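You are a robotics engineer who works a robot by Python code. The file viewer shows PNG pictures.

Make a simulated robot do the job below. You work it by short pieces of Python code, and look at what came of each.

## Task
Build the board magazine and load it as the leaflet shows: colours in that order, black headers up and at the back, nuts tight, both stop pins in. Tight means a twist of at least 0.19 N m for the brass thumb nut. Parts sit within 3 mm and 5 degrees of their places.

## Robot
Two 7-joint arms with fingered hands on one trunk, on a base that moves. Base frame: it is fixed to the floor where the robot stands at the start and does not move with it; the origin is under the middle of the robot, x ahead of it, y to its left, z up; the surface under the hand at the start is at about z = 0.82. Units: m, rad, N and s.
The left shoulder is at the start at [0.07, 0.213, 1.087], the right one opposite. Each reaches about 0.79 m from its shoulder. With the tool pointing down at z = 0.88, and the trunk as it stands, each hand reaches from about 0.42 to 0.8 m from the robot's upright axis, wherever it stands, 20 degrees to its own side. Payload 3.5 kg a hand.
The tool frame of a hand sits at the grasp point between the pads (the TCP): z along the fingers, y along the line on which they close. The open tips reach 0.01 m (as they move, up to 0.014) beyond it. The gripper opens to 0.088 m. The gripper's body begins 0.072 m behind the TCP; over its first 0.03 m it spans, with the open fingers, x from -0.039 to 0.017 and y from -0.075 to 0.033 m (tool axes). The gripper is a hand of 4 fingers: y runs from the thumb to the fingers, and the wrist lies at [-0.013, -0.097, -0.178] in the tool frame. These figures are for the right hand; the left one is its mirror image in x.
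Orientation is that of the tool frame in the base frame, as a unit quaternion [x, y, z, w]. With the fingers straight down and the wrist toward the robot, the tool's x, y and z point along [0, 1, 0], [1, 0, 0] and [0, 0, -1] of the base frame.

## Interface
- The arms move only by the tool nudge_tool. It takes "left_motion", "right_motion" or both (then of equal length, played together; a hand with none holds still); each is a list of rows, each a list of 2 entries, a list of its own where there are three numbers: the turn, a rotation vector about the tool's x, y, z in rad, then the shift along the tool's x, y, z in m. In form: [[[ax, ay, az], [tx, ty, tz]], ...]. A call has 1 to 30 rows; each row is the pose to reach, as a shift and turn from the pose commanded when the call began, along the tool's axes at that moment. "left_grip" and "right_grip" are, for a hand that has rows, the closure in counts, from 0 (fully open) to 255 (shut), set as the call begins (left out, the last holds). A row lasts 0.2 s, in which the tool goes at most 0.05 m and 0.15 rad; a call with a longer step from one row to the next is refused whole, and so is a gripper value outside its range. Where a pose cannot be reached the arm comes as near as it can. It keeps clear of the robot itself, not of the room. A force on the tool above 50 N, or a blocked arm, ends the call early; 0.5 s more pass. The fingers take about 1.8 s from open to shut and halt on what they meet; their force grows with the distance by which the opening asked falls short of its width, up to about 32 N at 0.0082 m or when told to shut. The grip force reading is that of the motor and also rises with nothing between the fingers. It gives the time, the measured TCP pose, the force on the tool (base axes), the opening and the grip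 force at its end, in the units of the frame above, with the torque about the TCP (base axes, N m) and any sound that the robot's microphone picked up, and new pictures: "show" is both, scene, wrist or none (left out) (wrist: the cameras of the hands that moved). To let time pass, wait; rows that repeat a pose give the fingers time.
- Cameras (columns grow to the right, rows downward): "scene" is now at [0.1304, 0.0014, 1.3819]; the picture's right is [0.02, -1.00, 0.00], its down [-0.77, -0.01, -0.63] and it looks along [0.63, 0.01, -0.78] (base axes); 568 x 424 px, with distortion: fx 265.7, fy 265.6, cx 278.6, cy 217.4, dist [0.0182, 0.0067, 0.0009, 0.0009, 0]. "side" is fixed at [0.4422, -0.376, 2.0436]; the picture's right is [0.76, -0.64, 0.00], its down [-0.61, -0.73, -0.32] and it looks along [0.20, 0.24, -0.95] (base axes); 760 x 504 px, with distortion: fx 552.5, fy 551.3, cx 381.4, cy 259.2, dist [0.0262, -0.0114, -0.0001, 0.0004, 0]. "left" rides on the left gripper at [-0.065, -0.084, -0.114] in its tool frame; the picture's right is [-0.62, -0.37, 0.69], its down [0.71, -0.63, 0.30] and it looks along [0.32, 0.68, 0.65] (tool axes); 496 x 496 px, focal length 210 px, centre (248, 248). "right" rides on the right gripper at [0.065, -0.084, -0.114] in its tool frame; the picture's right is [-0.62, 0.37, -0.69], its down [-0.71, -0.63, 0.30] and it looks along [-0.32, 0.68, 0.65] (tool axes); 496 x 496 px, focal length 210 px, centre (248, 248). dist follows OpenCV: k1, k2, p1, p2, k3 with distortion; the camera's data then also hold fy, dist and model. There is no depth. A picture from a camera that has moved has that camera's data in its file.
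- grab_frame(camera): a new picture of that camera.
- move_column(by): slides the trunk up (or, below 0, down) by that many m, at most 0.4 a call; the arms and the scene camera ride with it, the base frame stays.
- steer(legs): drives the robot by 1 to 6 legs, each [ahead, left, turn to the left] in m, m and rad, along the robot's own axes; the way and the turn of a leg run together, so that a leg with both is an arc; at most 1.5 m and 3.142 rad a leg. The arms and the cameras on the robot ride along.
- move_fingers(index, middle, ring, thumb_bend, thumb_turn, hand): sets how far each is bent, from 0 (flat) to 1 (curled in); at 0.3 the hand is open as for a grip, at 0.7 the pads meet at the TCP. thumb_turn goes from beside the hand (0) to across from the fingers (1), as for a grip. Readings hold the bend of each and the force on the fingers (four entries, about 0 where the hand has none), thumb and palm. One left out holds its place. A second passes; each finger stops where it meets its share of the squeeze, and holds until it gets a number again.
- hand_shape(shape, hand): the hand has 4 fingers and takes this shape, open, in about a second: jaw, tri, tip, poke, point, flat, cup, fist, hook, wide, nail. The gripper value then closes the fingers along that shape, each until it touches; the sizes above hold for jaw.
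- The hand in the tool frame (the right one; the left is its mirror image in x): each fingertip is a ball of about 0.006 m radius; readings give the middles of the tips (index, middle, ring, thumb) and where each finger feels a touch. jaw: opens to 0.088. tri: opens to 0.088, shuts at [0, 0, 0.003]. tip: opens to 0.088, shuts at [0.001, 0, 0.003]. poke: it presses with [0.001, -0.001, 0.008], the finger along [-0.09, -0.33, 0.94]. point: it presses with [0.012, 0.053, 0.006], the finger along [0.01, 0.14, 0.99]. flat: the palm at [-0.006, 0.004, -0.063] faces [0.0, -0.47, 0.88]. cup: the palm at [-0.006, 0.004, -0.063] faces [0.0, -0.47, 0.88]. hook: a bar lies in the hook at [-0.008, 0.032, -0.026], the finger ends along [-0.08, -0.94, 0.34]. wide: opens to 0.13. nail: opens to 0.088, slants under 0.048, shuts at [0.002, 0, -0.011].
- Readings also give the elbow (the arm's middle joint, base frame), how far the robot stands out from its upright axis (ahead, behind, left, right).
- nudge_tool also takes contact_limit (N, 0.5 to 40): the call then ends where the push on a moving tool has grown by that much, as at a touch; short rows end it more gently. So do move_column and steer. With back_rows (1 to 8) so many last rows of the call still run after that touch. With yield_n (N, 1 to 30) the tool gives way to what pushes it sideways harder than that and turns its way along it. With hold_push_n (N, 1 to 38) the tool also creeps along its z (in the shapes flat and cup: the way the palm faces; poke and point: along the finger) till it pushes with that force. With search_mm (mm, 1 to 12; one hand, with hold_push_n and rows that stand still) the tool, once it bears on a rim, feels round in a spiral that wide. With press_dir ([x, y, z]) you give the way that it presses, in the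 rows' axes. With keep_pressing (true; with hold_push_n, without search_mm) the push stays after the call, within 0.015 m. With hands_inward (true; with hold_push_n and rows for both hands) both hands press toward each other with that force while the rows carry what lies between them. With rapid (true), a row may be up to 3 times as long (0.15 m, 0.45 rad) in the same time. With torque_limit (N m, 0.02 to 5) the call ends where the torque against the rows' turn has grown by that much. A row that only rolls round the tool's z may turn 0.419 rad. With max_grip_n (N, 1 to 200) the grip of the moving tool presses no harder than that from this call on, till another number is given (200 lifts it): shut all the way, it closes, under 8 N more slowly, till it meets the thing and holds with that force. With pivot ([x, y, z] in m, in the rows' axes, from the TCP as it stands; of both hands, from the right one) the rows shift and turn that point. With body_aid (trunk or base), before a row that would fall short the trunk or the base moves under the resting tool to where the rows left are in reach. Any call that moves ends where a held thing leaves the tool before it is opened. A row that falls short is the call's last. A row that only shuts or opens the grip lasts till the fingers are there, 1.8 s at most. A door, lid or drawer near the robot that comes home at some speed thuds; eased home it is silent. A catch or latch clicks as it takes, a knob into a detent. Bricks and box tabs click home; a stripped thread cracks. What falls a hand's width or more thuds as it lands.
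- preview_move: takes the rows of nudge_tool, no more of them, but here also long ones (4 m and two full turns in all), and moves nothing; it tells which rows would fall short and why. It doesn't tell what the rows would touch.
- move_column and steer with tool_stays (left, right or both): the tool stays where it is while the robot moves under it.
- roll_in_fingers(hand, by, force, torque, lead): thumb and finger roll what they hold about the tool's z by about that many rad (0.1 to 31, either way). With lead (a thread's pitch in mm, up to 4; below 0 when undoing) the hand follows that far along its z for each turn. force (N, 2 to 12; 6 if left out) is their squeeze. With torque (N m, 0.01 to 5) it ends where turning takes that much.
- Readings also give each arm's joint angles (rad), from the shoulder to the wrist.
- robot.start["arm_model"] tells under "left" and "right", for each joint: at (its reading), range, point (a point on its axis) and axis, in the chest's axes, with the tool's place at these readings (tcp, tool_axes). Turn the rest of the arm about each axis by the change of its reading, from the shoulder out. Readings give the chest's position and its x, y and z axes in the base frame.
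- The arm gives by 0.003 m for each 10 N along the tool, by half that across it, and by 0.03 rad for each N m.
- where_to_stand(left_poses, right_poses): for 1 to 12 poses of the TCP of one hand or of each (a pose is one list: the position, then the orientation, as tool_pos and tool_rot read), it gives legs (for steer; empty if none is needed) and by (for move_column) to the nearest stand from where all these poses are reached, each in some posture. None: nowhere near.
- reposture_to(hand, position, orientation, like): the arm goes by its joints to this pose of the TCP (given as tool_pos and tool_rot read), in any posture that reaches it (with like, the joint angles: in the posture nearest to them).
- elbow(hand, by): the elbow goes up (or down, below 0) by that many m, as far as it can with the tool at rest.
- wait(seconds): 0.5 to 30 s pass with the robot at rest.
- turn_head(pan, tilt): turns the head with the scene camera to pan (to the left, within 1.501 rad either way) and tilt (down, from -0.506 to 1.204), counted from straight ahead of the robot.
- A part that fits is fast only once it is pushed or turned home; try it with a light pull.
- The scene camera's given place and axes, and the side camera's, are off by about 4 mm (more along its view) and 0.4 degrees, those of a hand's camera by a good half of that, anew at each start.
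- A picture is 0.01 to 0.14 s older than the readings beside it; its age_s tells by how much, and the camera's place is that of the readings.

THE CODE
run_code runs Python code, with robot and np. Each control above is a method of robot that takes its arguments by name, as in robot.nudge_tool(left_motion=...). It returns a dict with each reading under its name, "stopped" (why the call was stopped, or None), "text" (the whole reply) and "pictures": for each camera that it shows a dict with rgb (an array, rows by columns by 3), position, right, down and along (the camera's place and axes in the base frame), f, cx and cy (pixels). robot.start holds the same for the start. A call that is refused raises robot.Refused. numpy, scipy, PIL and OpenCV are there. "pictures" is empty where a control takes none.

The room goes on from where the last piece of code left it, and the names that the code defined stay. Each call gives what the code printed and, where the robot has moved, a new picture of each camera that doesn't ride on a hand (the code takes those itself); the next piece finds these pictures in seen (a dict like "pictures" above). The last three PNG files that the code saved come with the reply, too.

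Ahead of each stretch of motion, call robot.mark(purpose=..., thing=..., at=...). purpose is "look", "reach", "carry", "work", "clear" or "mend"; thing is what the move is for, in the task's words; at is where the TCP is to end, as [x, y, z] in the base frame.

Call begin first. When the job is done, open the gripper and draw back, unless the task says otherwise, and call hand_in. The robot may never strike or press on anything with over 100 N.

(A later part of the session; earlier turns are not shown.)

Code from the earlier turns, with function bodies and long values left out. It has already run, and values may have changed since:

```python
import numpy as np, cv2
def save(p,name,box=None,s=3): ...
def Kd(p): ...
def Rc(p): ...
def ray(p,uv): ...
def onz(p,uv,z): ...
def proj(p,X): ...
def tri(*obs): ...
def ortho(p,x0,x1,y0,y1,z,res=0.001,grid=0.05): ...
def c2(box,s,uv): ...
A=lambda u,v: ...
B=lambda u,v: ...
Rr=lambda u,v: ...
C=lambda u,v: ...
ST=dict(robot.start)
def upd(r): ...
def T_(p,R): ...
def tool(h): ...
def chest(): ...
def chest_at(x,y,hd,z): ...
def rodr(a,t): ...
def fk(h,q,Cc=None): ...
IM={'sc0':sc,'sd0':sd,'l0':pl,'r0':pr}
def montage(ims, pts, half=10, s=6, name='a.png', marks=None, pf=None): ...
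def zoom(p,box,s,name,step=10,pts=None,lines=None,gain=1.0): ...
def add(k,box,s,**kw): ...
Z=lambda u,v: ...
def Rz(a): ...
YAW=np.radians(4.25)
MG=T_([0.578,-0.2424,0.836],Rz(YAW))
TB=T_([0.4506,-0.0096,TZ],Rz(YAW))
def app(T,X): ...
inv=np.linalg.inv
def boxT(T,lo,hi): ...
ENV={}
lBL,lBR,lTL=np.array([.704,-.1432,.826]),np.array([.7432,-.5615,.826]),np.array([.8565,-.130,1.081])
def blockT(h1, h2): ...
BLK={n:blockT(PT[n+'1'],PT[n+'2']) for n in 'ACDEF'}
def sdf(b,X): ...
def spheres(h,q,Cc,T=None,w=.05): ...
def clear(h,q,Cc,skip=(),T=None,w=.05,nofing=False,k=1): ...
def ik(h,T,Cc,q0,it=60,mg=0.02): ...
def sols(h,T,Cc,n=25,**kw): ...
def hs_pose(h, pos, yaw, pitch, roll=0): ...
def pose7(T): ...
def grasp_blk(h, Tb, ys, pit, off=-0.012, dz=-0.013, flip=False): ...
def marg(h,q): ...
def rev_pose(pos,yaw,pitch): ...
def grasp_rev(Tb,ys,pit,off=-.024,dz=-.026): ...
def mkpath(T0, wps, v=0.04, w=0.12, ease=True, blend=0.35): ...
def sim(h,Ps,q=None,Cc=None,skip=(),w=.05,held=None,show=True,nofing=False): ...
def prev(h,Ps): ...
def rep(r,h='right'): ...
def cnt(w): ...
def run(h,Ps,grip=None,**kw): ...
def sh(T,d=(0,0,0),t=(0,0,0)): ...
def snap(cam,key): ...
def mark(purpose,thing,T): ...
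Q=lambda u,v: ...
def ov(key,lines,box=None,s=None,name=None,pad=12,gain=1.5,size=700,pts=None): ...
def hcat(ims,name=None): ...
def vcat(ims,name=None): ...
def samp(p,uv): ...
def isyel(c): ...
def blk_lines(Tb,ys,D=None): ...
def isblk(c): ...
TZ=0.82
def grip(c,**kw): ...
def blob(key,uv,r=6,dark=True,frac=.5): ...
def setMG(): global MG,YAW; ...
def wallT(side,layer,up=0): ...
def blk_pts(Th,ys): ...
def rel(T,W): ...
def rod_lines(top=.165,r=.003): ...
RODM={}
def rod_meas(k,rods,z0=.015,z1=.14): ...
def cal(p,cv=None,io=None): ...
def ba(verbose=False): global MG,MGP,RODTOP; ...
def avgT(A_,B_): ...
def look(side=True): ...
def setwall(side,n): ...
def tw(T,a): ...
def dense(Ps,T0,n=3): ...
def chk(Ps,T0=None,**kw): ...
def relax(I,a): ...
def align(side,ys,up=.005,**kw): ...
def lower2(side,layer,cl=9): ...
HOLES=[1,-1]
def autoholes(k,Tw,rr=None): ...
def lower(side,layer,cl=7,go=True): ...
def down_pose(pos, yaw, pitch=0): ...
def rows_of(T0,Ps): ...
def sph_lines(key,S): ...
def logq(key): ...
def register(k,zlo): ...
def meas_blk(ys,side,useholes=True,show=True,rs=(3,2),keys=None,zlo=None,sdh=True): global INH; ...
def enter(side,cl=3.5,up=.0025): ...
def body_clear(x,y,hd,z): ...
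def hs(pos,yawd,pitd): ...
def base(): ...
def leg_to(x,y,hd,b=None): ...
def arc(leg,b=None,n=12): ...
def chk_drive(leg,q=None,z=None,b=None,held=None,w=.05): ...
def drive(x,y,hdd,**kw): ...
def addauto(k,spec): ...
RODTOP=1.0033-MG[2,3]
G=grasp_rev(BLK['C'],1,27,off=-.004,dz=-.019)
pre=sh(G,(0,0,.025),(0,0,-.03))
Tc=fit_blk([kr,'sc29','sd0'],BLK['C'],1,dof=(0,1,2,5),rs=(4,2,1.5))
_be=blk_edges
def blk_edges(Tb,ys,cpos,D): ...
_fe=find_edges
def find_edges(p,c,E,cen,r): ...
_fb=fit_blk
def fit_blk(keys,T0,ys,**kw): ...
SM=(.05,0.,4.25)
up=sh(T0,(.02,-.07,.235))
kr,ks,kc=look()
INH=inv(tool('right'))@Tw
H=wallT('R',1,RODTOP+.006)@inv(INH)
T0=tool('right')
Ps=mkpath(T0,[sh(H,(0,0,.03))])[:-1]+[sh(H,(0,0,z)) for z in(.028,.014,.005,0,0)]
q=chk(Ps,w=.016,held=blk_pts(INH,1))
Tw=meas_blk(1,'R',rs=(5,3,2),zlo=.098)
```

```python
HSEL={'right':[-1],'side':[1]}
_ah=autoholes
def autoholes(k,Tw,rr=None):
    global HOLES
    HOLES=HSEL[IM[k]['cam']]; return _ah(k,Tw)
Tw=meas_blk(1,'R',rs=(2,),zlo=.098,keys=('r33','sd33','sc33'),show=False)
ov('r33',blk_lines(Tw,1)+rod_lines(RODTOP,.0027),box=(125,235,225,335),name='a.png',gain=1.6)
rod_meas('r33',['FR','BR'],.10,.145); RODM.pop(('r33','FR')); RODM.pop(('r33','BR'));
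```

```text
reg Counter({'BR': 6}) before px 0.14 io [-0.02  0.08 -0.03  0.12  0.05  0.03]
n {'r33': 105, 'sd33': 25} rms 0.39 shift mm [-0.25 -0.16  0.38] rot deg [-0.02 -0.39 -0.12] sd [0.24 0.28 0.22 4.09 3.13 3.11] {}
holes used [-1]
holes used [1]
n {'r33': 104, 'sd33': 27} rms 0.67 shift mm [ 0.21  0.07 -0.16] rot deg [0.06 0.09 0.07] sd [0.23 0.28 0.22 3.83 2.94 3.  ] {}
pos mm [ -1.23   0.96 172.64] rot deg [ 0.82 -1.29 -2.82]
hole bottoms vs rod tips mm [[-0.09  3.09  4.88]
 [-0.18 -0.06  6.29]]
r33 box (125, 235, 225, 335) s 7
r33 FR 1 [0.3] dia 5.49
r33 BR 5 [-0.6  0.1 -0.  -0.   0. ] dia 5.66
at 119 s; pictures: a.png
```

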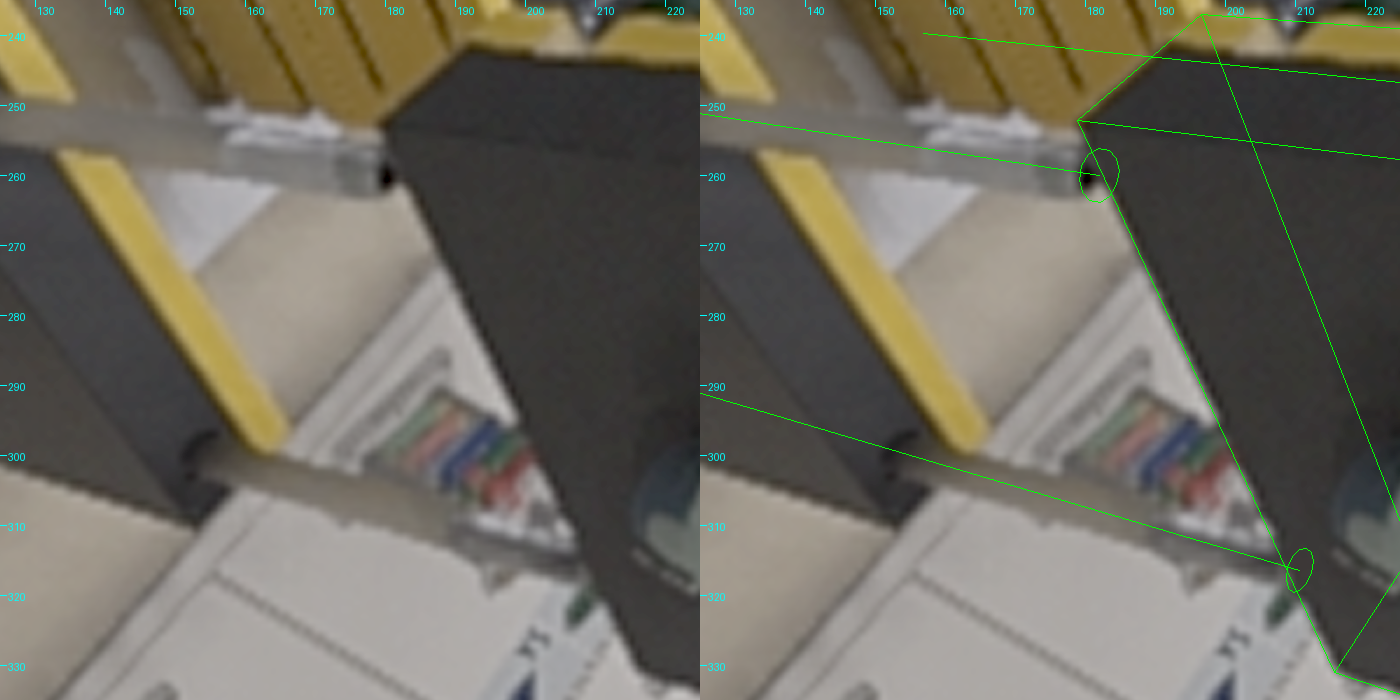

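```python
def herr(Tw,side): return (app(inv(MG),app(Tw,[[-.032,0,-.048],[.032,0,-.048]]))-[[sx*.032,.048 if side=='L' else -.048,RODTOP] for sx in(-1,1)])
Tw=align('R',1,up=.0035,zlo=.098,show=False)
if np.abs(herr(Tw,'R')[:,:2]).max()<.0018:
    r=enter('R')
    Tw=meas_blk(1,'R',rs=(4,3,2),zlo=.098)
```

```text
t 119.7 stopped: None | pos [0.5785, -0.287, 1.0345] F [-0.2, -0.7, -0.5] M [-0.01, -0.02, 0.01] w 0.0112 ff 31.6
  q [2.403, 0.99, 0.202, 1.716, 0.136, -0.611, -2.494] elbow [0.2906, -0.4402, 1.3736] chest [0.056, -0.0012, 1.2709] fingers [16.8, 10.3, 4.6, 0.0, 31.9, 0.0]
  extra {'right_touch': [[0.0039, 0.0084, 0.0032], [-0.0109, 0.0077, 0.0031], [-0.0225, 0.0069, -0.0003], [-0.0008, -0.0122, 0.002]], "right joints allow a turn about the tool's z of": [1.92, -1.745]}
  err mm [1.5335 1.6026 0.4399] deg [ 0.2313 -0.1574  0.1933]
reg Counter({'BR': 5}) before px -0.96 io [ 0.1  -0.65  0.13 -0.63 -0.22 -0.14]
n {'r34': 112, 'sd34': 25} rms 0.43 shift mm [-1.81 -1.23 -0.13] rot deg [-0.45  0.15 -0.3 ] sd [0.25 0.33 0.23 4.8  3.22 3.07] {}
holes used [-1]
holes used [1]
n {'r34': 111, 'sd34': 26} rms 0.73 shift mm [-0.11 -0.35  0.13] rot deg [0.35 0.14 0.23] sd [0.25 0.31 0.23 4.4  2.97 2.92] {}
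pos mm [ -0.32  -0.17 170.99] rot deg [0.12 0.12 0.13]
hole bottoms vs rod tips mm [[-0.42 -0.24  3.99]
 [-0.42 -0.1   3.86]]
t 121.5 stopped: stopped in row 6 (right hand): the force on the tool changed by as much as was asked; the commanded pose now lies on the row's line, as far along as the tool got | pos [0.5784, -0.2862, 1.0302] F [0.7, -0.2, 0.6] M [0.01, 0.0, 0.0] w 0.0112 ff 31.6
  q [2.379, 0.986, 0.208, 1.707, 0.122, -0.604, -2.494] elbow [0.293, -0.4414, 1.3749] chest [0.0559, -0.0011, 1.2709] fingers [17.2, 10.5, 4.7, 0.1, 32.3, 0.1]
  extra {'right_touch': [[0.0048, 0.0091, 0.0032], [-0.0115, 0.0068, 0.0027], [-0.0235, 0.0058, 0.0004], [-0.0005, -0.0113, 0.0019]], "right joints allow a turn about the tool's z of": [1.92, -1.745], 'stopped in row 6 (right hand)': "the force on the tool changed by as much as was asked; the commanded pose now lies on the row's line, as far along as the tool got"}
  err mm [-0.4653  0.6435  9.1426] deg [0.1341 0.1279 0.0141]
pos mm [-0.37  0.62 -0.38] rot deg [0.14 0.12 0.01]
reg Counter({'BR': 7}) before px -1.08 io [ 0.1  -0.78  0.14 -0.65 -0.22 -0.14]
n {'r35': 110, 'sd35': 27} rms 0.44 shift mm [ 1.42 -0.26 -0.16] rot deg [-0.13 -0.54 -0.14] sd [0.23 0.3  0.22 4.51 3.29 2.97] {}
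holes used [-1]
holes used [1]
n {'r35': 105, 'sd35': 28} rms 0.68 shift mm [ 0.39  0.24 -0.25] rot deg [-0.11  0.25  0.08] sd [0.24 0.3  0.22 4.24 2.79 3.  ] {}
pos mm [  1.44   0.61 166.28] rot deg [-0.09 -0.17 -0.05]
hole bottoms vs rod tips mm [[ 1.59  0.46 -0.89]
 [ 1.59  0.41 -0.69]]
r35 box (143, 222, 290, 383) s 4
sd35 box (378, 316, 442, 383) s 7
at 121 s; pictures: scene, side, a.png
```

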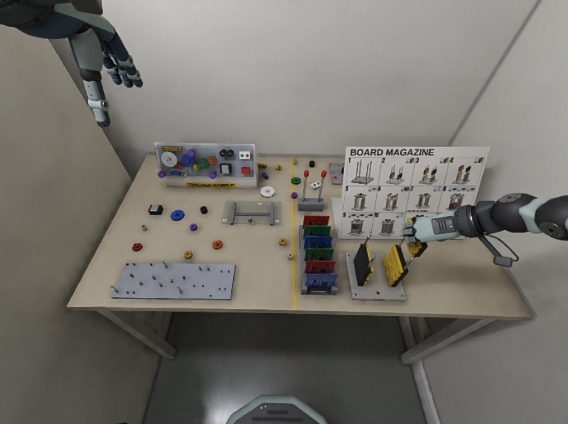

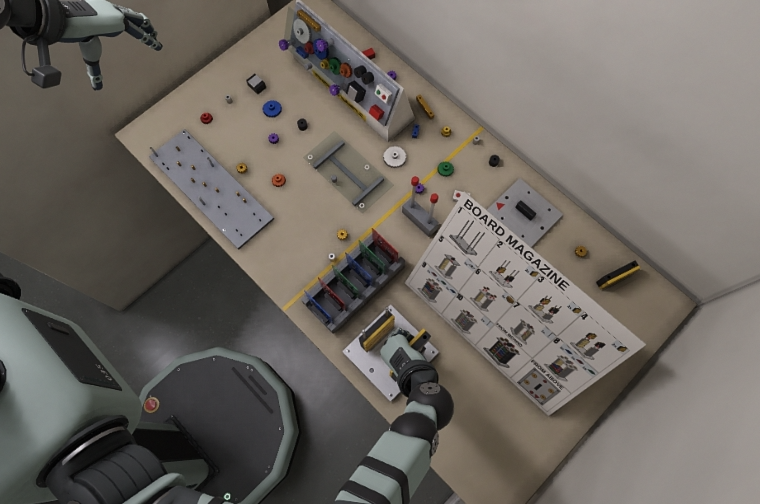

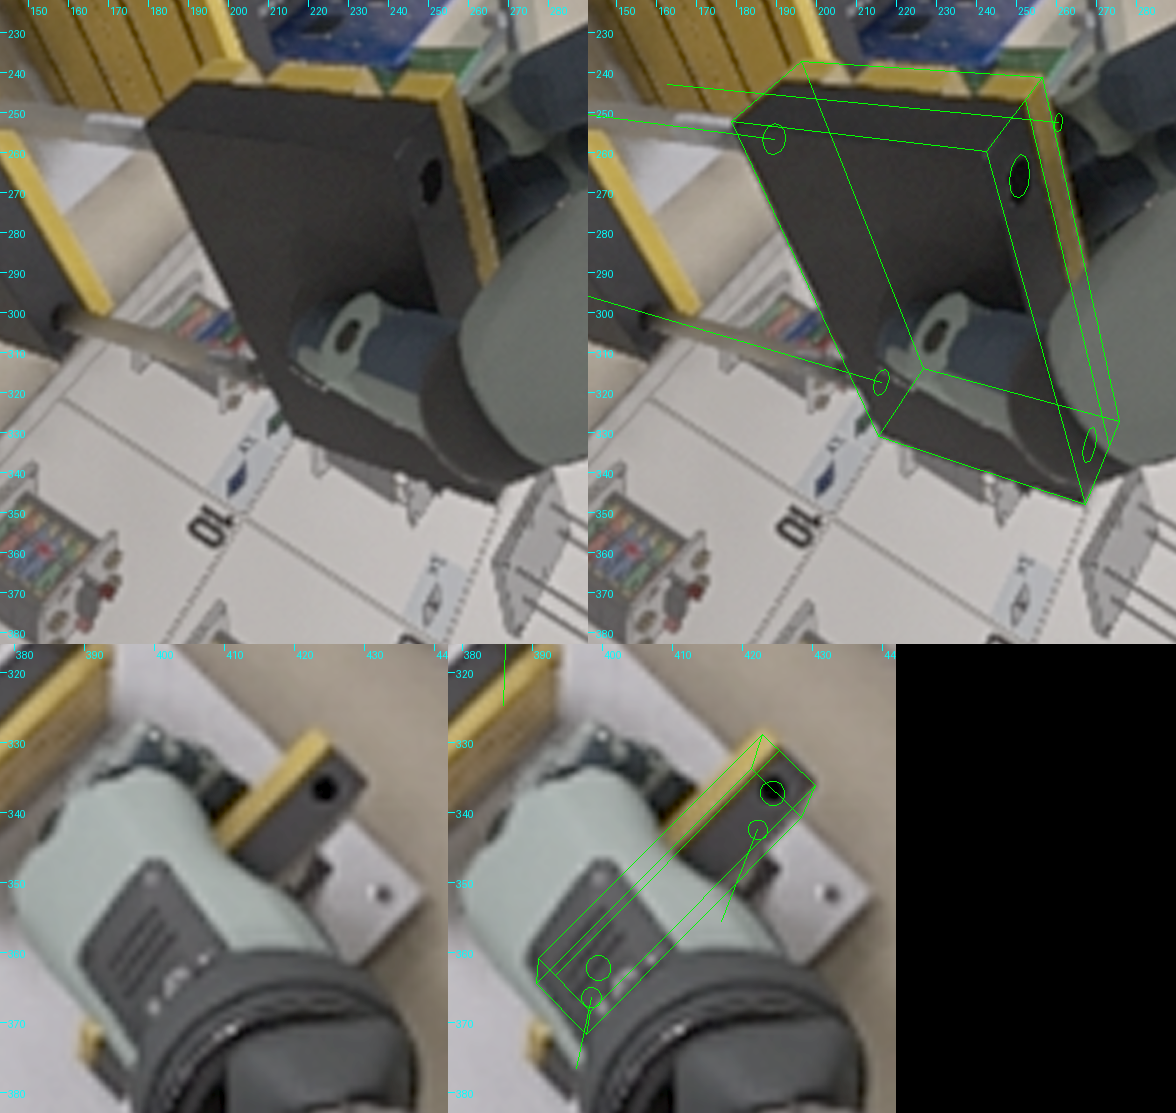

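```python
r=enter('R',up=-.0005)
Tw=meas_blk(1,'R',rs=(4,3,2),zlo=.098)
```

```text
t 123.3 stopped: None | pos [0.5754, -0.289, 1.0177] F [0.2, -0.3, -1.0] M [0.01, 0.01, -0.02] w 0.0112 ff 32.3
  q [2.346, 0.99, 0.208, 1.705, 0.101, -0.588, -2.505] elbow [0.2926, -0.4407, 1.3682] chest [0.0559, -0.0014, 1.2709] fingers [17.0, 10.4, 4.7, 0.0, 32.3, 0.1]
  extra {'right_touch': [[0.0044, 0.0099, 0.0025], [-0.0109, 0.0074, 0.0026], [-0.0227, 0.0056, 0.0002], [-0.0017, -0.0119, 0.0025]], "right joints allow a turn about the tool's z of": [2.094, -1.745]}
  err mm [-1.5362 -2.1047 -0.813 ] deg [-0.0788 -0.1807 -0.0486]
pos mm [ -1.75  -1.96 -13.29] rot deg [-0.09 -0.17 -0.05]
no rods
n {'r36': 117, 'sd36': 8} rms 0.35 shift mm [1.29 0.25 1.94] rot deg [ 0.7  -0.27  0.03] sd [0.22 0.29 0.22 4.08 3.19 2.78] {}
holes used [-1]
holes used [1]
n {'r36': 112, 'sd36': 6} rms 0.72 shift mm [ 0.17 -0.03 -0.11] rot deg [0.14 0.21 0.13] sd [0.22 0.28 0.21 3.98 2.85 2.8 ] {}
pos mm [ -0.3   -1.73 155.61] rot deg [ 0.75 -0.24  0.11]
hole bottoms vs rod tips mm [[ -0.1   -1.27 -11.59]
 [ -0.1   -1.15 -11.32]]
r36 box (143, 221, 291, 383) s 4
sd36 box (378, 319, 442, 385) s 7
at 123 s; pictures: scene, side, a.png
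```

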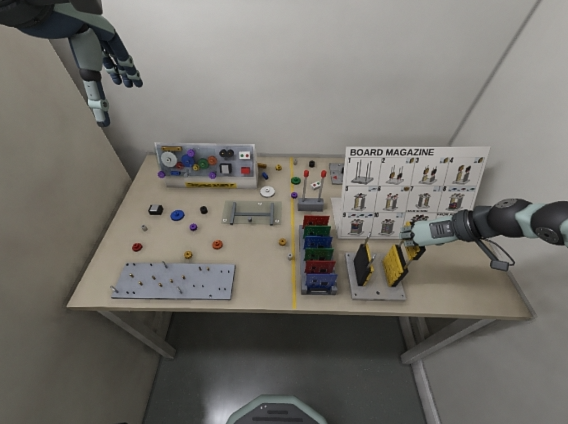

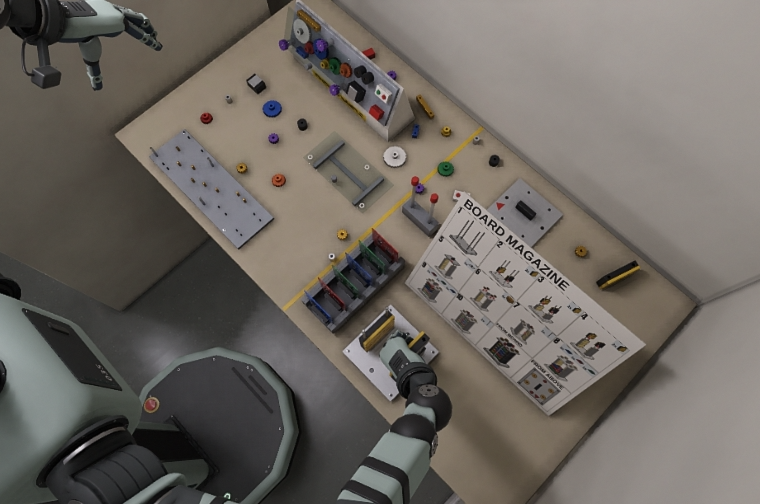

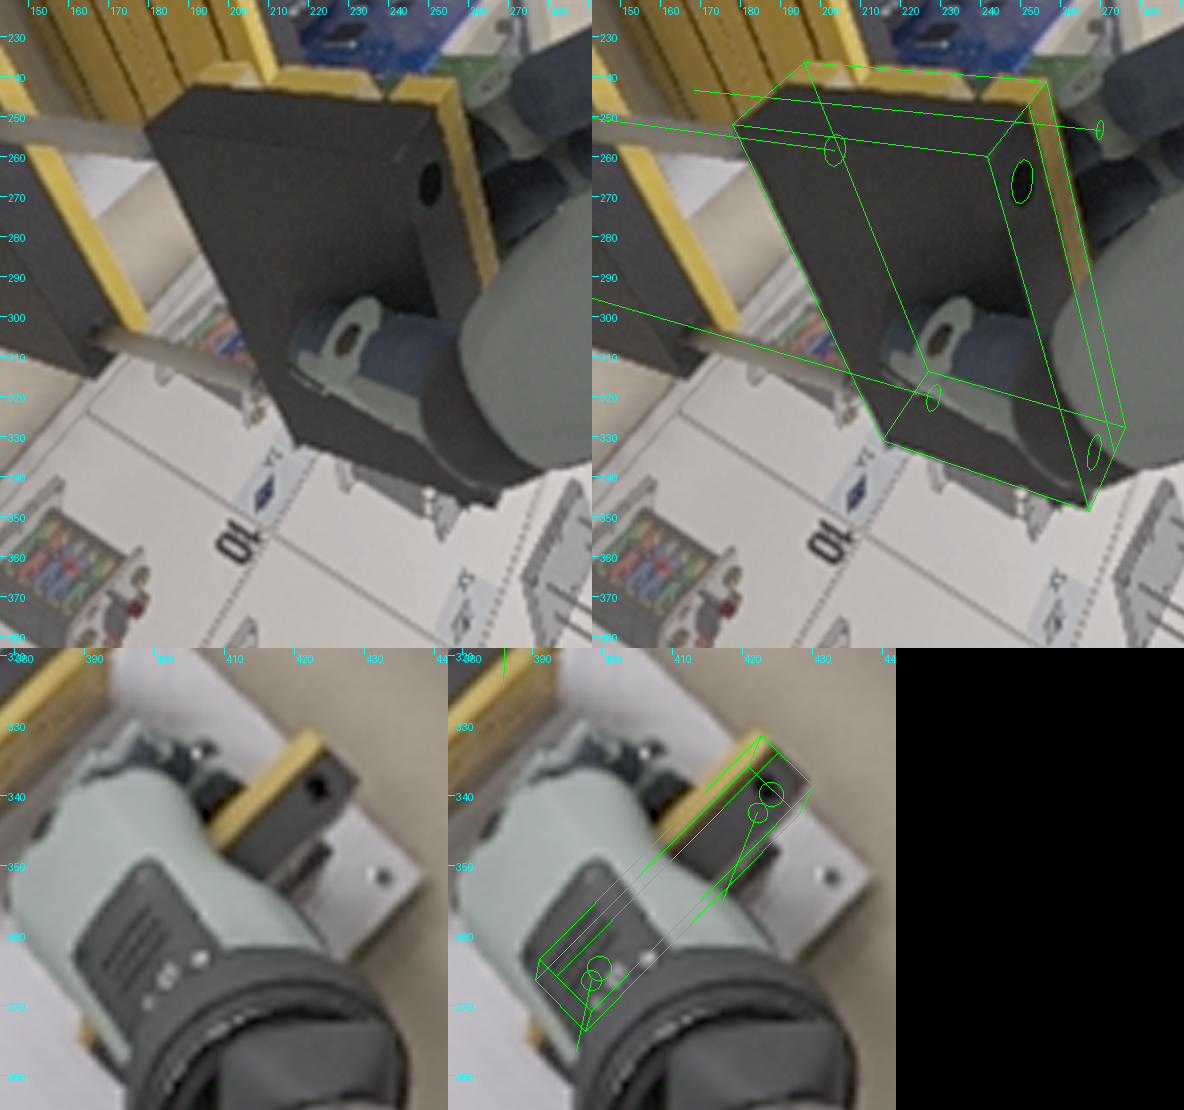

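```python
r=lower2('R',3); setwall('R',3)
kr,ks,kc=look(); ov(kr,blk_lines(wallT('R',3),1)+rod_lines(RODTOP),box=(110,200,320,400),name='a.png')
```

```text
t 126.9 stopped: stopped in row 5 (right hand): the force on the tool changed by as much as was asked; the commanded pose now lies on the row's line, as far along as the tool got | pos [0.5765, -0.2881, 0.9588] F [-0.3, -0.9, 1.9] M [0.02, 0.01, -0.02] w 0.01 ff 32.5
  q [2.114, 0.97, 0.257, 1.632, -0.033, -0.529, -2.529] elbow [0.3171, -0.4316, 1.3382] chest [0.0554, -0.0014, 1.2709] fingers [17.5, 10.1, 3.5, 0.1, 32.1, 0.1]
  extra {'right_touch': [[0.0046, 0.0084, 0.0033], [-0.0108, 0.0073, 0.0029], [-0.0229, 0.005, -0.0001], [-0.0008, -0.0132, 0.0024]], "right joints allow a turn about the tool's z of": [2.269, -1.745], 'stopped in row 5 (right hand)': "the force on the tool changed by as much as was asked; the commanded pose now lies on the row's line, as far along as the tool got"}
  err mm [1.1    0.9    3.7492] deg [ 0.175  -0.4619 -0.0721]
pos mm [ 0.67 -0.98  0.74] rot deg [ 0.89 -0.71  0.04]
r37 box (110, 200, 320, 400) s 3
at 127 s; pictures: scene, side, a.png
```

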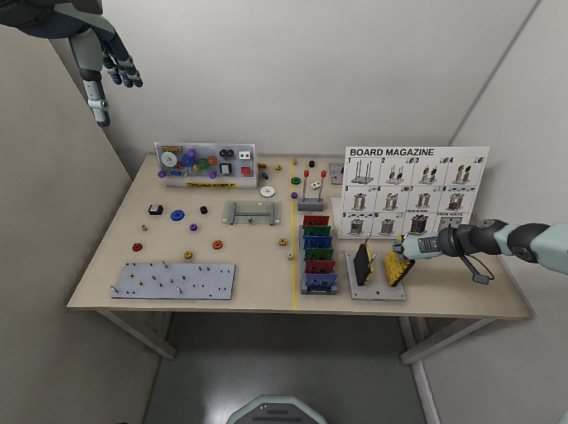

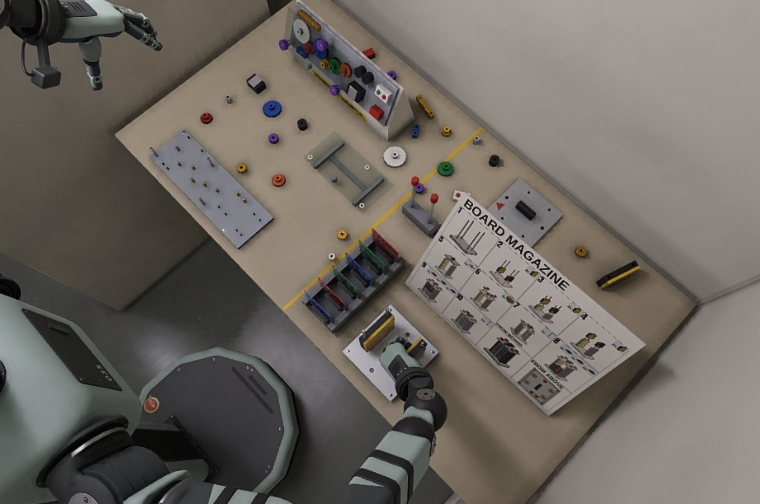

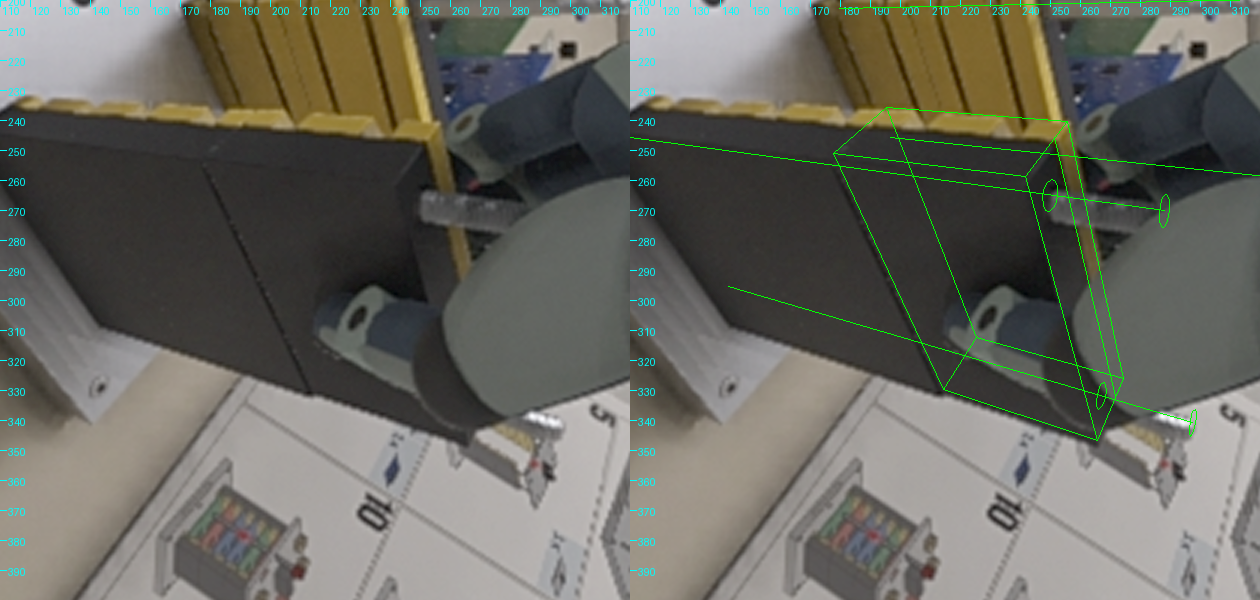

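```python
o=[]
for k,X in(('r1',[.8965,-.55,1.078]),('r4',[.8965,-.55,1.078]),('sc1',[.8965,-.55,1.078]),('sd0',[.8965,-.55,1.078]),('r1',[.8565,-.13,1.081]),('r0',[.8565,-.13,1.081]),('sc1',[.8565,-.13,1.081]),('sd0',[.8565,-.13,1.081])):
    u=proj(cal(IM[k]),X)[0]; b=(int(u[0])-12,int(u[1])-12,int(u[0])+12,int(u[1])+12); print(k,b); o.append(zoom(IM[k],b,12,None,pts=[u],gain=.7))
vcat([hcat(o[:4]),hcat(o[4:])],'a.png')
print(tri((cal(IM['r1']),(289,40)),(cal(IM['sd0']),(735,291)))[0],tri((cal(IM['r4']),(104,63)),(cal(IM['sd0']),(735,291)))[0])
zoom(IM['sd0'],(540,180,760,380),5,'b.png',lines=[proj(cal(IM['sd0']),app(TB,[[u,-.3,-.005],[u,-.65,-.005],[.3,-.65,-.005]])) for u in(.68,.70)],gain=1.5)
```

```text
r1 (262, 22, 286, 46)
r4 (171, 156, 195, 180)
sc1 (481, 53, 505, 77)
sd0 (633, 332, 657, 356)
r1 (-7, 76, 17, 100)
r0 (244, 123, 268, 147)
sc1 (321, 58, 345, 82)
sd0 (452, 178, 476, 202)
[ 1.0873 -0.5941  1.0821] [ 0.9746 -0.5248  1.2727]
at 127 s; pictures: a.png, b.png
```

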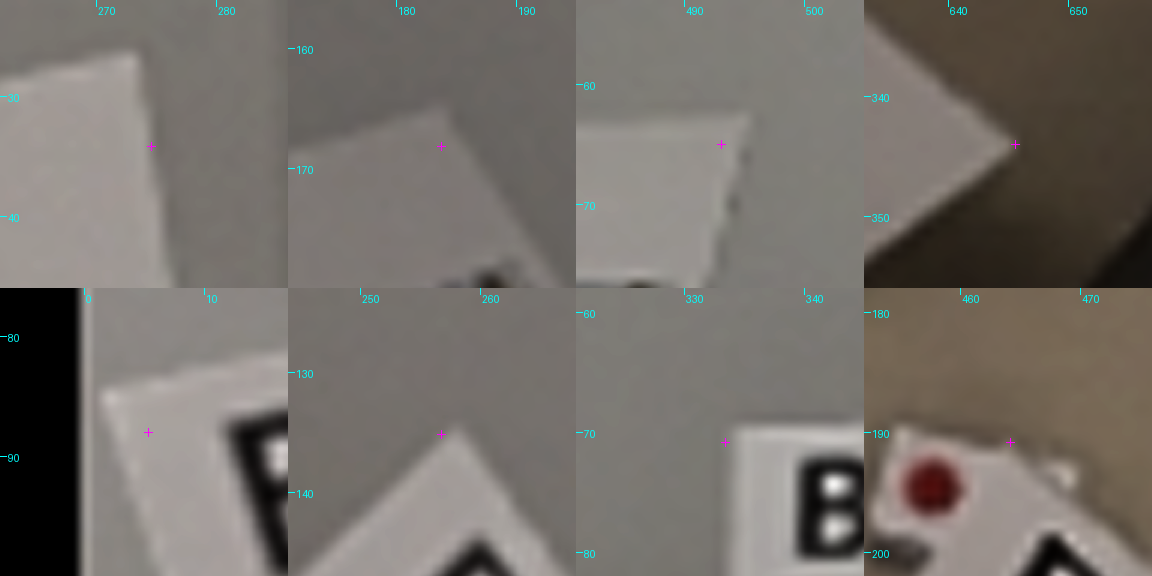

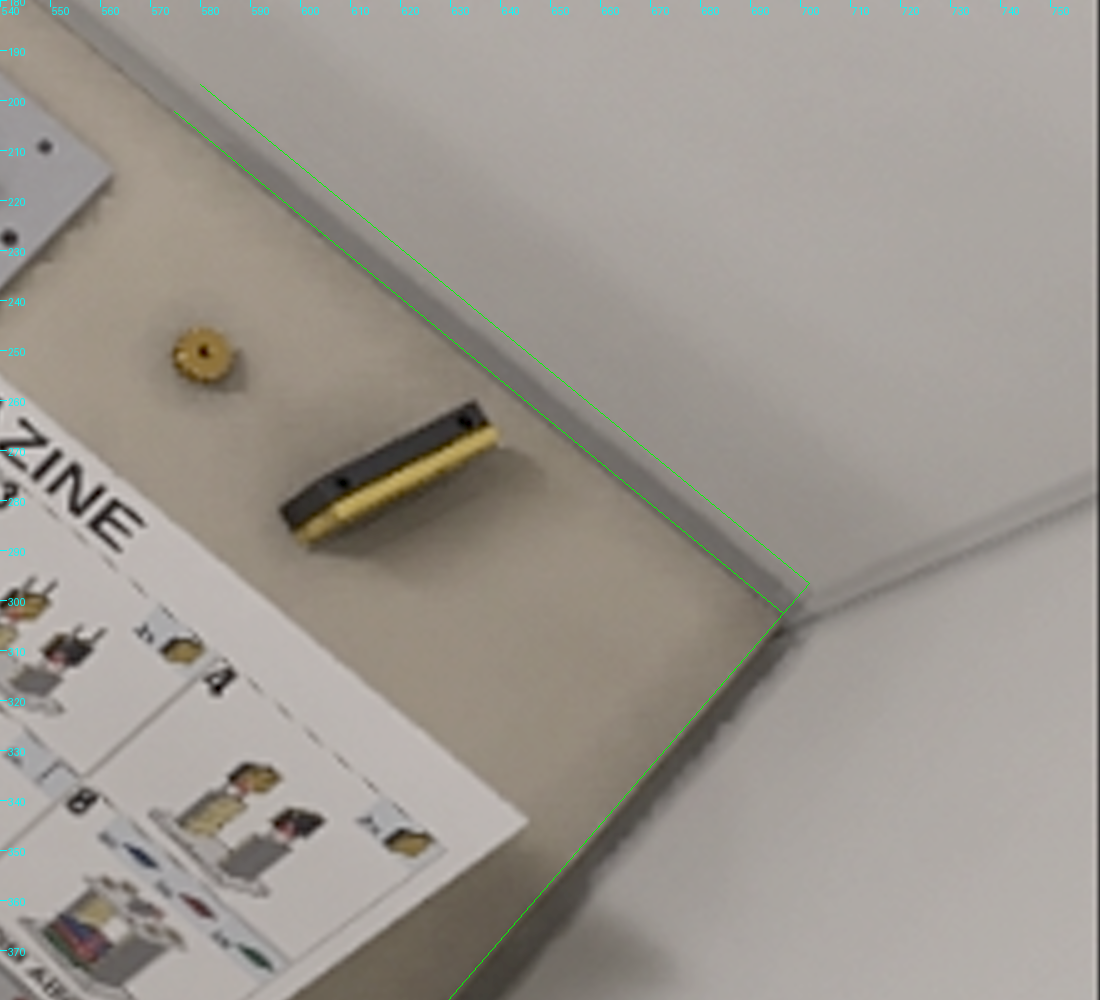

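```python
cI=lambda k:cal(IM[k])
TR_,e1=tri((cI('r1'),(262+137/12,22+52/12)),(cI('r4'),(171+(443-288)/12,156+106/12)),(cI('sc1'),(481+(752-576)/12,53+114/12)),(cI('sd0'),(633+(1016-864)/12,332+144/12)))
TL_,e2=tri((cI('r1'),(-7+102/12,76+(392-288)/12)),(cI('r0'),(244+(457-288)/12,123+(426-288)/12)),(cI('sc1'),(321+(733-576)/12,58+(427-288)/12)),(cI('sd0'),(452+(1010-864)/12,178+(452-288)/12)))
print(TR_,e1,TL_,e2)
ey=(TL_-TR_); ey[2]=0; LW=np.linalg.norm(ey); ey/=LW; ez=TL_-lBL; ez-=ey*(ez@ey); LH=np.linalg.norm(ez); ez/=LH; ex=np.cross(ey,ez)
LF=T_(TL_,np.stack([ex,ey,ez],1)); ENV['leaflet']=boxT(LF,[-.001,-LW-.002,-LH],[.006,.002,.002])
ENV['plate']=boxT(T_([1.037,-.198,TZ],Rz(YAW)),[-.06,-.07,0],[.06,.07,.008]); ENV['handle']=boxT(T_([1.037,-.198,TZ],Rz(YAW)),[-.008,-.022,0],[.008,.022,.035])
T0=tool('right'); q0=np.array(ST['right_joint angles'])
def farpath(T1,G,up=.30):
    pre=sh(G,(0,0,.05),(0,0,-.02)); top=T_([G[0,3]-.05,G[1,3]+.04,1.12],pre[:3,:3])
    return top,pre
for st in[(.39,-.15,45),(.40,-.2,45),(.39,-.1,35),(.41,-.12,35),(.39,-.2,55),(.39,-.08,45)]:
    Cs=chest_at(st[0],st[1],np.radians(st[2]),1.27); print(st,body_clear(st[0],st[1],np.radians(st[2]),1.27))
    for pit in(20,28):
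        G=grasp_blk('right',BLK['F'],-1,pit,off=-.004,dz=-.014); top,pre=farpath(None,G)
        s=sols('right',G,Cs,14,skip=('blkF',),nofing=True); s=[o for o in s if abs(o[1][2])<1.2]
        if s: print('   ',pit,[(o[0][0],o[0][1][:5],round(float(o[1][2]),2),round(float(o[2][2]),2)) for o in sorted(s,key=lambda o:o[1][2])])
```

```text
[ 0.8922 -0.5488  1.0858] [0.4, 0.3, 0.6, 0.6] [ 0.8535 -0.131   1.0851] [0.4, 0.3, 0.4, 1.1]
(0.39, -0.15, 45) [(0.164, 'head', 'upper'), ('col', 0.046)]
    20 [(0.022, 'leafl', -1.19, 1.16), (0.025, 'wallB', -0.77, 1.22), (0.025, 'wallB', -0.72, 1.22), (0.025, 'wallB', -0.6, 1.24), (0.025, 'wallB', -0.19, 1.25), (0.025, 'wallB', -0.07, 1.25), (0.025, 'wallB', 0.26, 1.25), (0.025, 'wallB', 0.33, 1.24)]
    28 [(0.003, 'leafl', -1.18, 1.15), (0.043, 'wallB', -0.38, 1.25), (0.043, 'wallB', -0.19, 1.25), (0.043, 'wallB', 0.31, 1.25), (-0.04, 'leafl', 0.33, 1.06), (-0.04, 'leafl', 0.33, 1.06), (-0.04, 'leafl', 0.39, 1.07)]
(0.4, -0.2, 45) [(0.164, 'head', 'upper'), ('col', 0.04)]
    20 [(0.025, 'wallB', -0.52, 1.25), (0.025, 'wallB', 0.05, 1.26), (0.025, 'wallB', 0.56, 1.24)]
    28 [(0.014, 'leafl', -1.06, 1.17), (0.043, 'wallB', 0.02, 1.26), (0.043, 'wallB', 0.46, 1.24), (0.043, 'wallB', 0.92, 1.22)]
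(0.39, -0.1, 35) [(0.164, 'head', 'upper'), ('col', 0.06)]
    20 [(0.025, 'wallB', 0.27, 1.23), (0.025, 'wallB', 0.56, 1.22), (0.025, 'wallB', 0.83, 1.21)]
    28 [(0.015, 'leafl', -1.01, 1.18), (0.021, 'leafl', -0.91, 1.19), (0.036, 'leafl', -0.32, 1.24), (0.038, 'leafl', -0.18, 1.24), (0.039, 'leafl', 0.84, 1.22), (0.039, 'leafl', 0.85, 1.21), (0.036, 'leafl', 1.03, 1.21)]
(0.41, -0.12, 35) [(0.164, 'head', 'upper'), ('col', 0.041)]
    20 [(0.025, 'wallB', -0.97, 1.2), (0.025, 'wallB', -0.47, 1.24), (0.025, 'wallB', 0.18, 1.25)]
    28 [(0.043, 'wallB', 0.34, 1.24), (0.043, 'wallB', 0.47, 1.24), (0.043, 'wallB', 0.59, 1.23), (0.043, 'wallB', 0.93, 1.22)]
(0.39, -0.2, 55) [(0.164, 'head', 'upper'), ('col', 0.033)]
    20 [(0.025, 'wallB', -0.52, 1.25), (0.025, 'wallB', -0.45, 1.26), (0.025, 'wallB', -0.21, 1.26), (0.025, 'wallB', -0.19, 1.26), (0.025, 'wallB', -0.19, 1.26), (0.025, 'wallB', 0.07, 1.26)]
    28 [(0.043, 'wallB', -0.57, 1.23), (0.043, 'wallB', -0.38, 1.25), (0.043, 'wallB', 0.75, 1.24), (0.043, 'wallB', 0.76, 1.24)]
(0.39, -0.08, 45) [(0.164, 'head', 'upper'), ('col', 0.041)]
    20 [(0.025, 'wallB', -0.84, 1.2), (0.025, 'wallB', -0.67, 1.22), (0.025, 'wallB', -0.65, 1.22), (0.025, 'wallB', 0.07, 1.24), (0.025, 'wallB', 0.19, 1.24), (0.025, 'wallB', 0.41, 1.23), (0.025, 'wallB', 0.84, 1.22)]
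    28 [(0.043, 'wallB', 0.32, 1.24), (-0.036, 'leafl', 0.49, 1.05)]
at 127 s; pictures: none, as the robot has not moved
```

```python
S3=(.40,-.15,42.)
def B_(b): return T_([b[0],b[1],0],Rz(b[2]))
def rad3(s): return (s[0],s[1],np.radians(s[2]))
GF=grasp_blk('right',BLK['F'],-1,26,off=-.004,dz=-.014)
Tpost=T_([1.0,-.36,1.17],GF[:3,:3])
Tpre=B_(base())@inv(B_(rad3(S3)))@Tpost; print(Tpre[:3,3])
up=sh(T0,(-.015,0,.085)); m1=down_pose([.55,-.37,1.13],np.radians(-5),np.radians(15))
Ps=mkpath(T0,[up,m1,Tpre],w=.145,v=.045); q=chk(Ps,w=.046); prev('right',Ps)
chk_drive(leg_to(*rad3(S3)),q=q)
Cs=chest_at(*rad3(S3),1.27); pre=sh(GF,(0,0,.06),(0,0,-.01))
P2=mkpath(Tpost,[sh(pre,(-.01,.01,.1)),pre]); q=chk(P2,Tpost,q=q,Cc=Cs,w=.046); q=chk(mkpath(pre,[GF]),pre,q=q,Cc=Cs,w=.046)
```

```text
[ 0.3972 -0.5348  1.17  ]
96 rows; ik err 0.0002; margin 0.00; q [ 2.72  0.18 -0.52  2.06  0.78 -0.41  1.76] elbow [ 0.283 -0.265  1.524] 
   [(0.009, 'rodFR', 'hand', 0), (0.011, 'stackR', 'finger', 0), (0.029, 'rodBR', 'finger', 0), (0.043, 'rodFL', 'finger', 0), (0.051, 'stackL', 'finger', 0), (0.052, 'rodBL', 'finger', 1)]
every row is in reach
drive [ 0.266 -0.279  0.662] [(0.041, 'column'), (0.066, 'leaflet', 'finger'), (0.097, 'wallR', 'finger'), (0.164, 'head', 'upper', 'L')] end tcp [ 0.9971 -0.362   1.1712]
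27 rows; ik err 0.0001; margin 0.26; q [ 1.92  0.65 -0.37  1.51  0.6  -0.09  1.86] elbow [ 0.884 -0.252  1.324] 
   [(0.04, 'blkF', 'finger', 26), (0.043, 'wallB', 'cam', 25), (0.083, 'leaflet', 'fore', 26), (0.084, 'table', 'finger', 26), (0.133, 'chest', 'upper', 0), (0.135, 'leafstand', 'finger', 26)]
12 rows; ik err 0.0002; margin 0.87; q [ 1.63  0.66 -0.23  1.29  0.56 -0.12  1.92] elbow [ 0.888 -0.248  1.255] 
   [(0.012, 'blkF', 'finger', 7), (0.015, 'table', 'finger', 11), (0.039, 'wallB', 'cam', 8), (0.055, 'leaflet', 'fore', 11), (0.103, 'leafstand', 'finger', 11)]
at 127 s; pictures: scene, side
```

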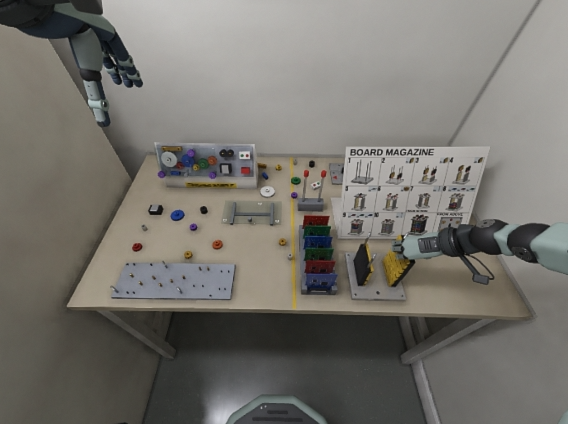

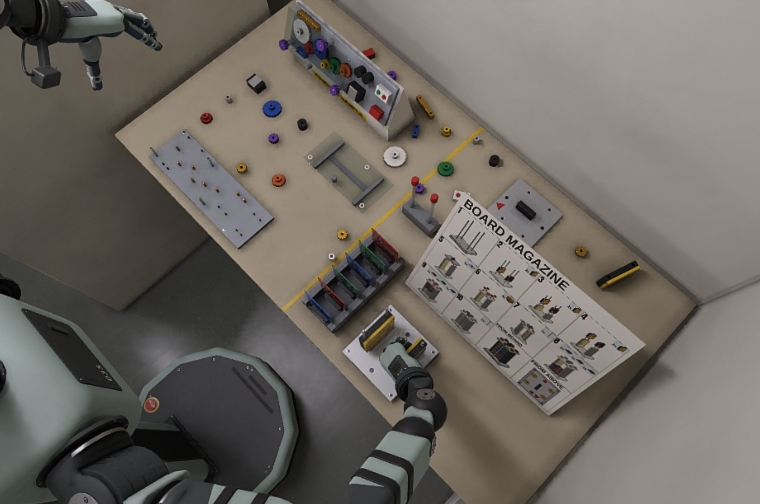

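```python
mark('clear','guide block',up)
grip(cnt(.046))
r=run('right',mkpath(tool('right'),[up],v=.035))
mark('reach','guide block',GF)
Ps=mkpath(tool('right'),[m1,Tpre],w=.147,v=.045); print(len(Ps))
r=run('right',Ps)
chk_drive(leg_to(*rad3(S3)))
r=drive(*S3)
kr,ks,kc=look(); zoom(IM[kr],(0,0,496,496),2.5,'a.png',50)
```

```text
t 128.6 stopped: None | pos [0.5772, -0.2862, 0.9585] F [0.4, 0.3, 0.2] M [0.02, -0.01, 0.0] w 0.045 ff 0.1
  q [2.11, 0.963, 0.257, 1.625, -0.03, -0.539, -2.529] elbow [0.3192, -0.4356, 1.3385] chest [0.0558, -0.0012, 1.2709] fingers [0.0, 0.1, 0.0, 0.1, 0.1, 0.0]
  extra {'left_mean force': [0.12, 0.08, 0.06], 'right_mean force': [0.22, -0.12, 0.73], "right joints allow a turn about the tool's z of": [2.269, -1.745]}
t 129.8 stopped: None | pos [0.5594, -0.2886, 1.0429] F [-0.6, 0.2, 0.0] M [-0.02, -0.01, 0.01] w 0.045 ff 0.1
  q [2.522, 1.002, 0.098, 1.798, 0.127, -0.588, -2.492] elbow [0.2708, -0.4442, 1.3876] chest [0.0556, -0.0012, 1.2709] fingers [0.0, 0.0, 0.0, 0.0, 0.0, 0.0]
  extra {"right joints allow a turn about the tool's z of": [1.745, -1.571]}
  err mm [-2.1 -0.5 -0.9] deg [-0.316   0.0818 -0.1918]
30
t 136.3 stopped: None | pos [0.3978, -0.5358, 1.1697] F [-0.1, -0.2, -0.2] M [0.01, -0.03, 0.04] w 0.045 ff 0.1
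  q [2.573, -0.028, -0.773, 2.077, 0.384, -0.454, 1.852] elbow [0.3134, -0.2078, 1.5095] chest [0.0545, -0.0009, 1.2722] fingers [0.1, 0.0, 0.1, 0.1, 0.0, 0.1]
  extra {"right joints allow a turn about the tool's z of": [1.571, -1.396]}
  err mm [ 0.6479 -1.0289 -0.3   ] deg [0.1843 0.0931 0.2067]
drive [ 0.266 -0.279  0.662] [(0.041, 'column'), (0.067, 'leaflet', 'finger'), (0.093, 'wallR', 'finger'), (0.105, 'chest', 'upper'), (0.164, 'head', 'upper', 'L')] end tcp [ 0.9985 -0.3659  1.1717]
t 139.2 stopped: None | pos [1.0014, -0.3741, 1.1691] F [0.1, -1.1, 0.1] M [0.05, 0.03, -0.04] w 0.045 ff 0.1
  q [2.571, -0.026, -0.77, 2.075, 0.386, -0.456, 1.854] elbow [0.735, -0.163, 1.5069] chest [0.4035, -0.1546, 1.2717] fingers [0.0, 0.0, 0.0, 0.0, 0.0, 0.1]
  base [0.3994, -0.1597, 0.725] 41.53944014698468
at 139 s; pictures: scene, side, a.png
```

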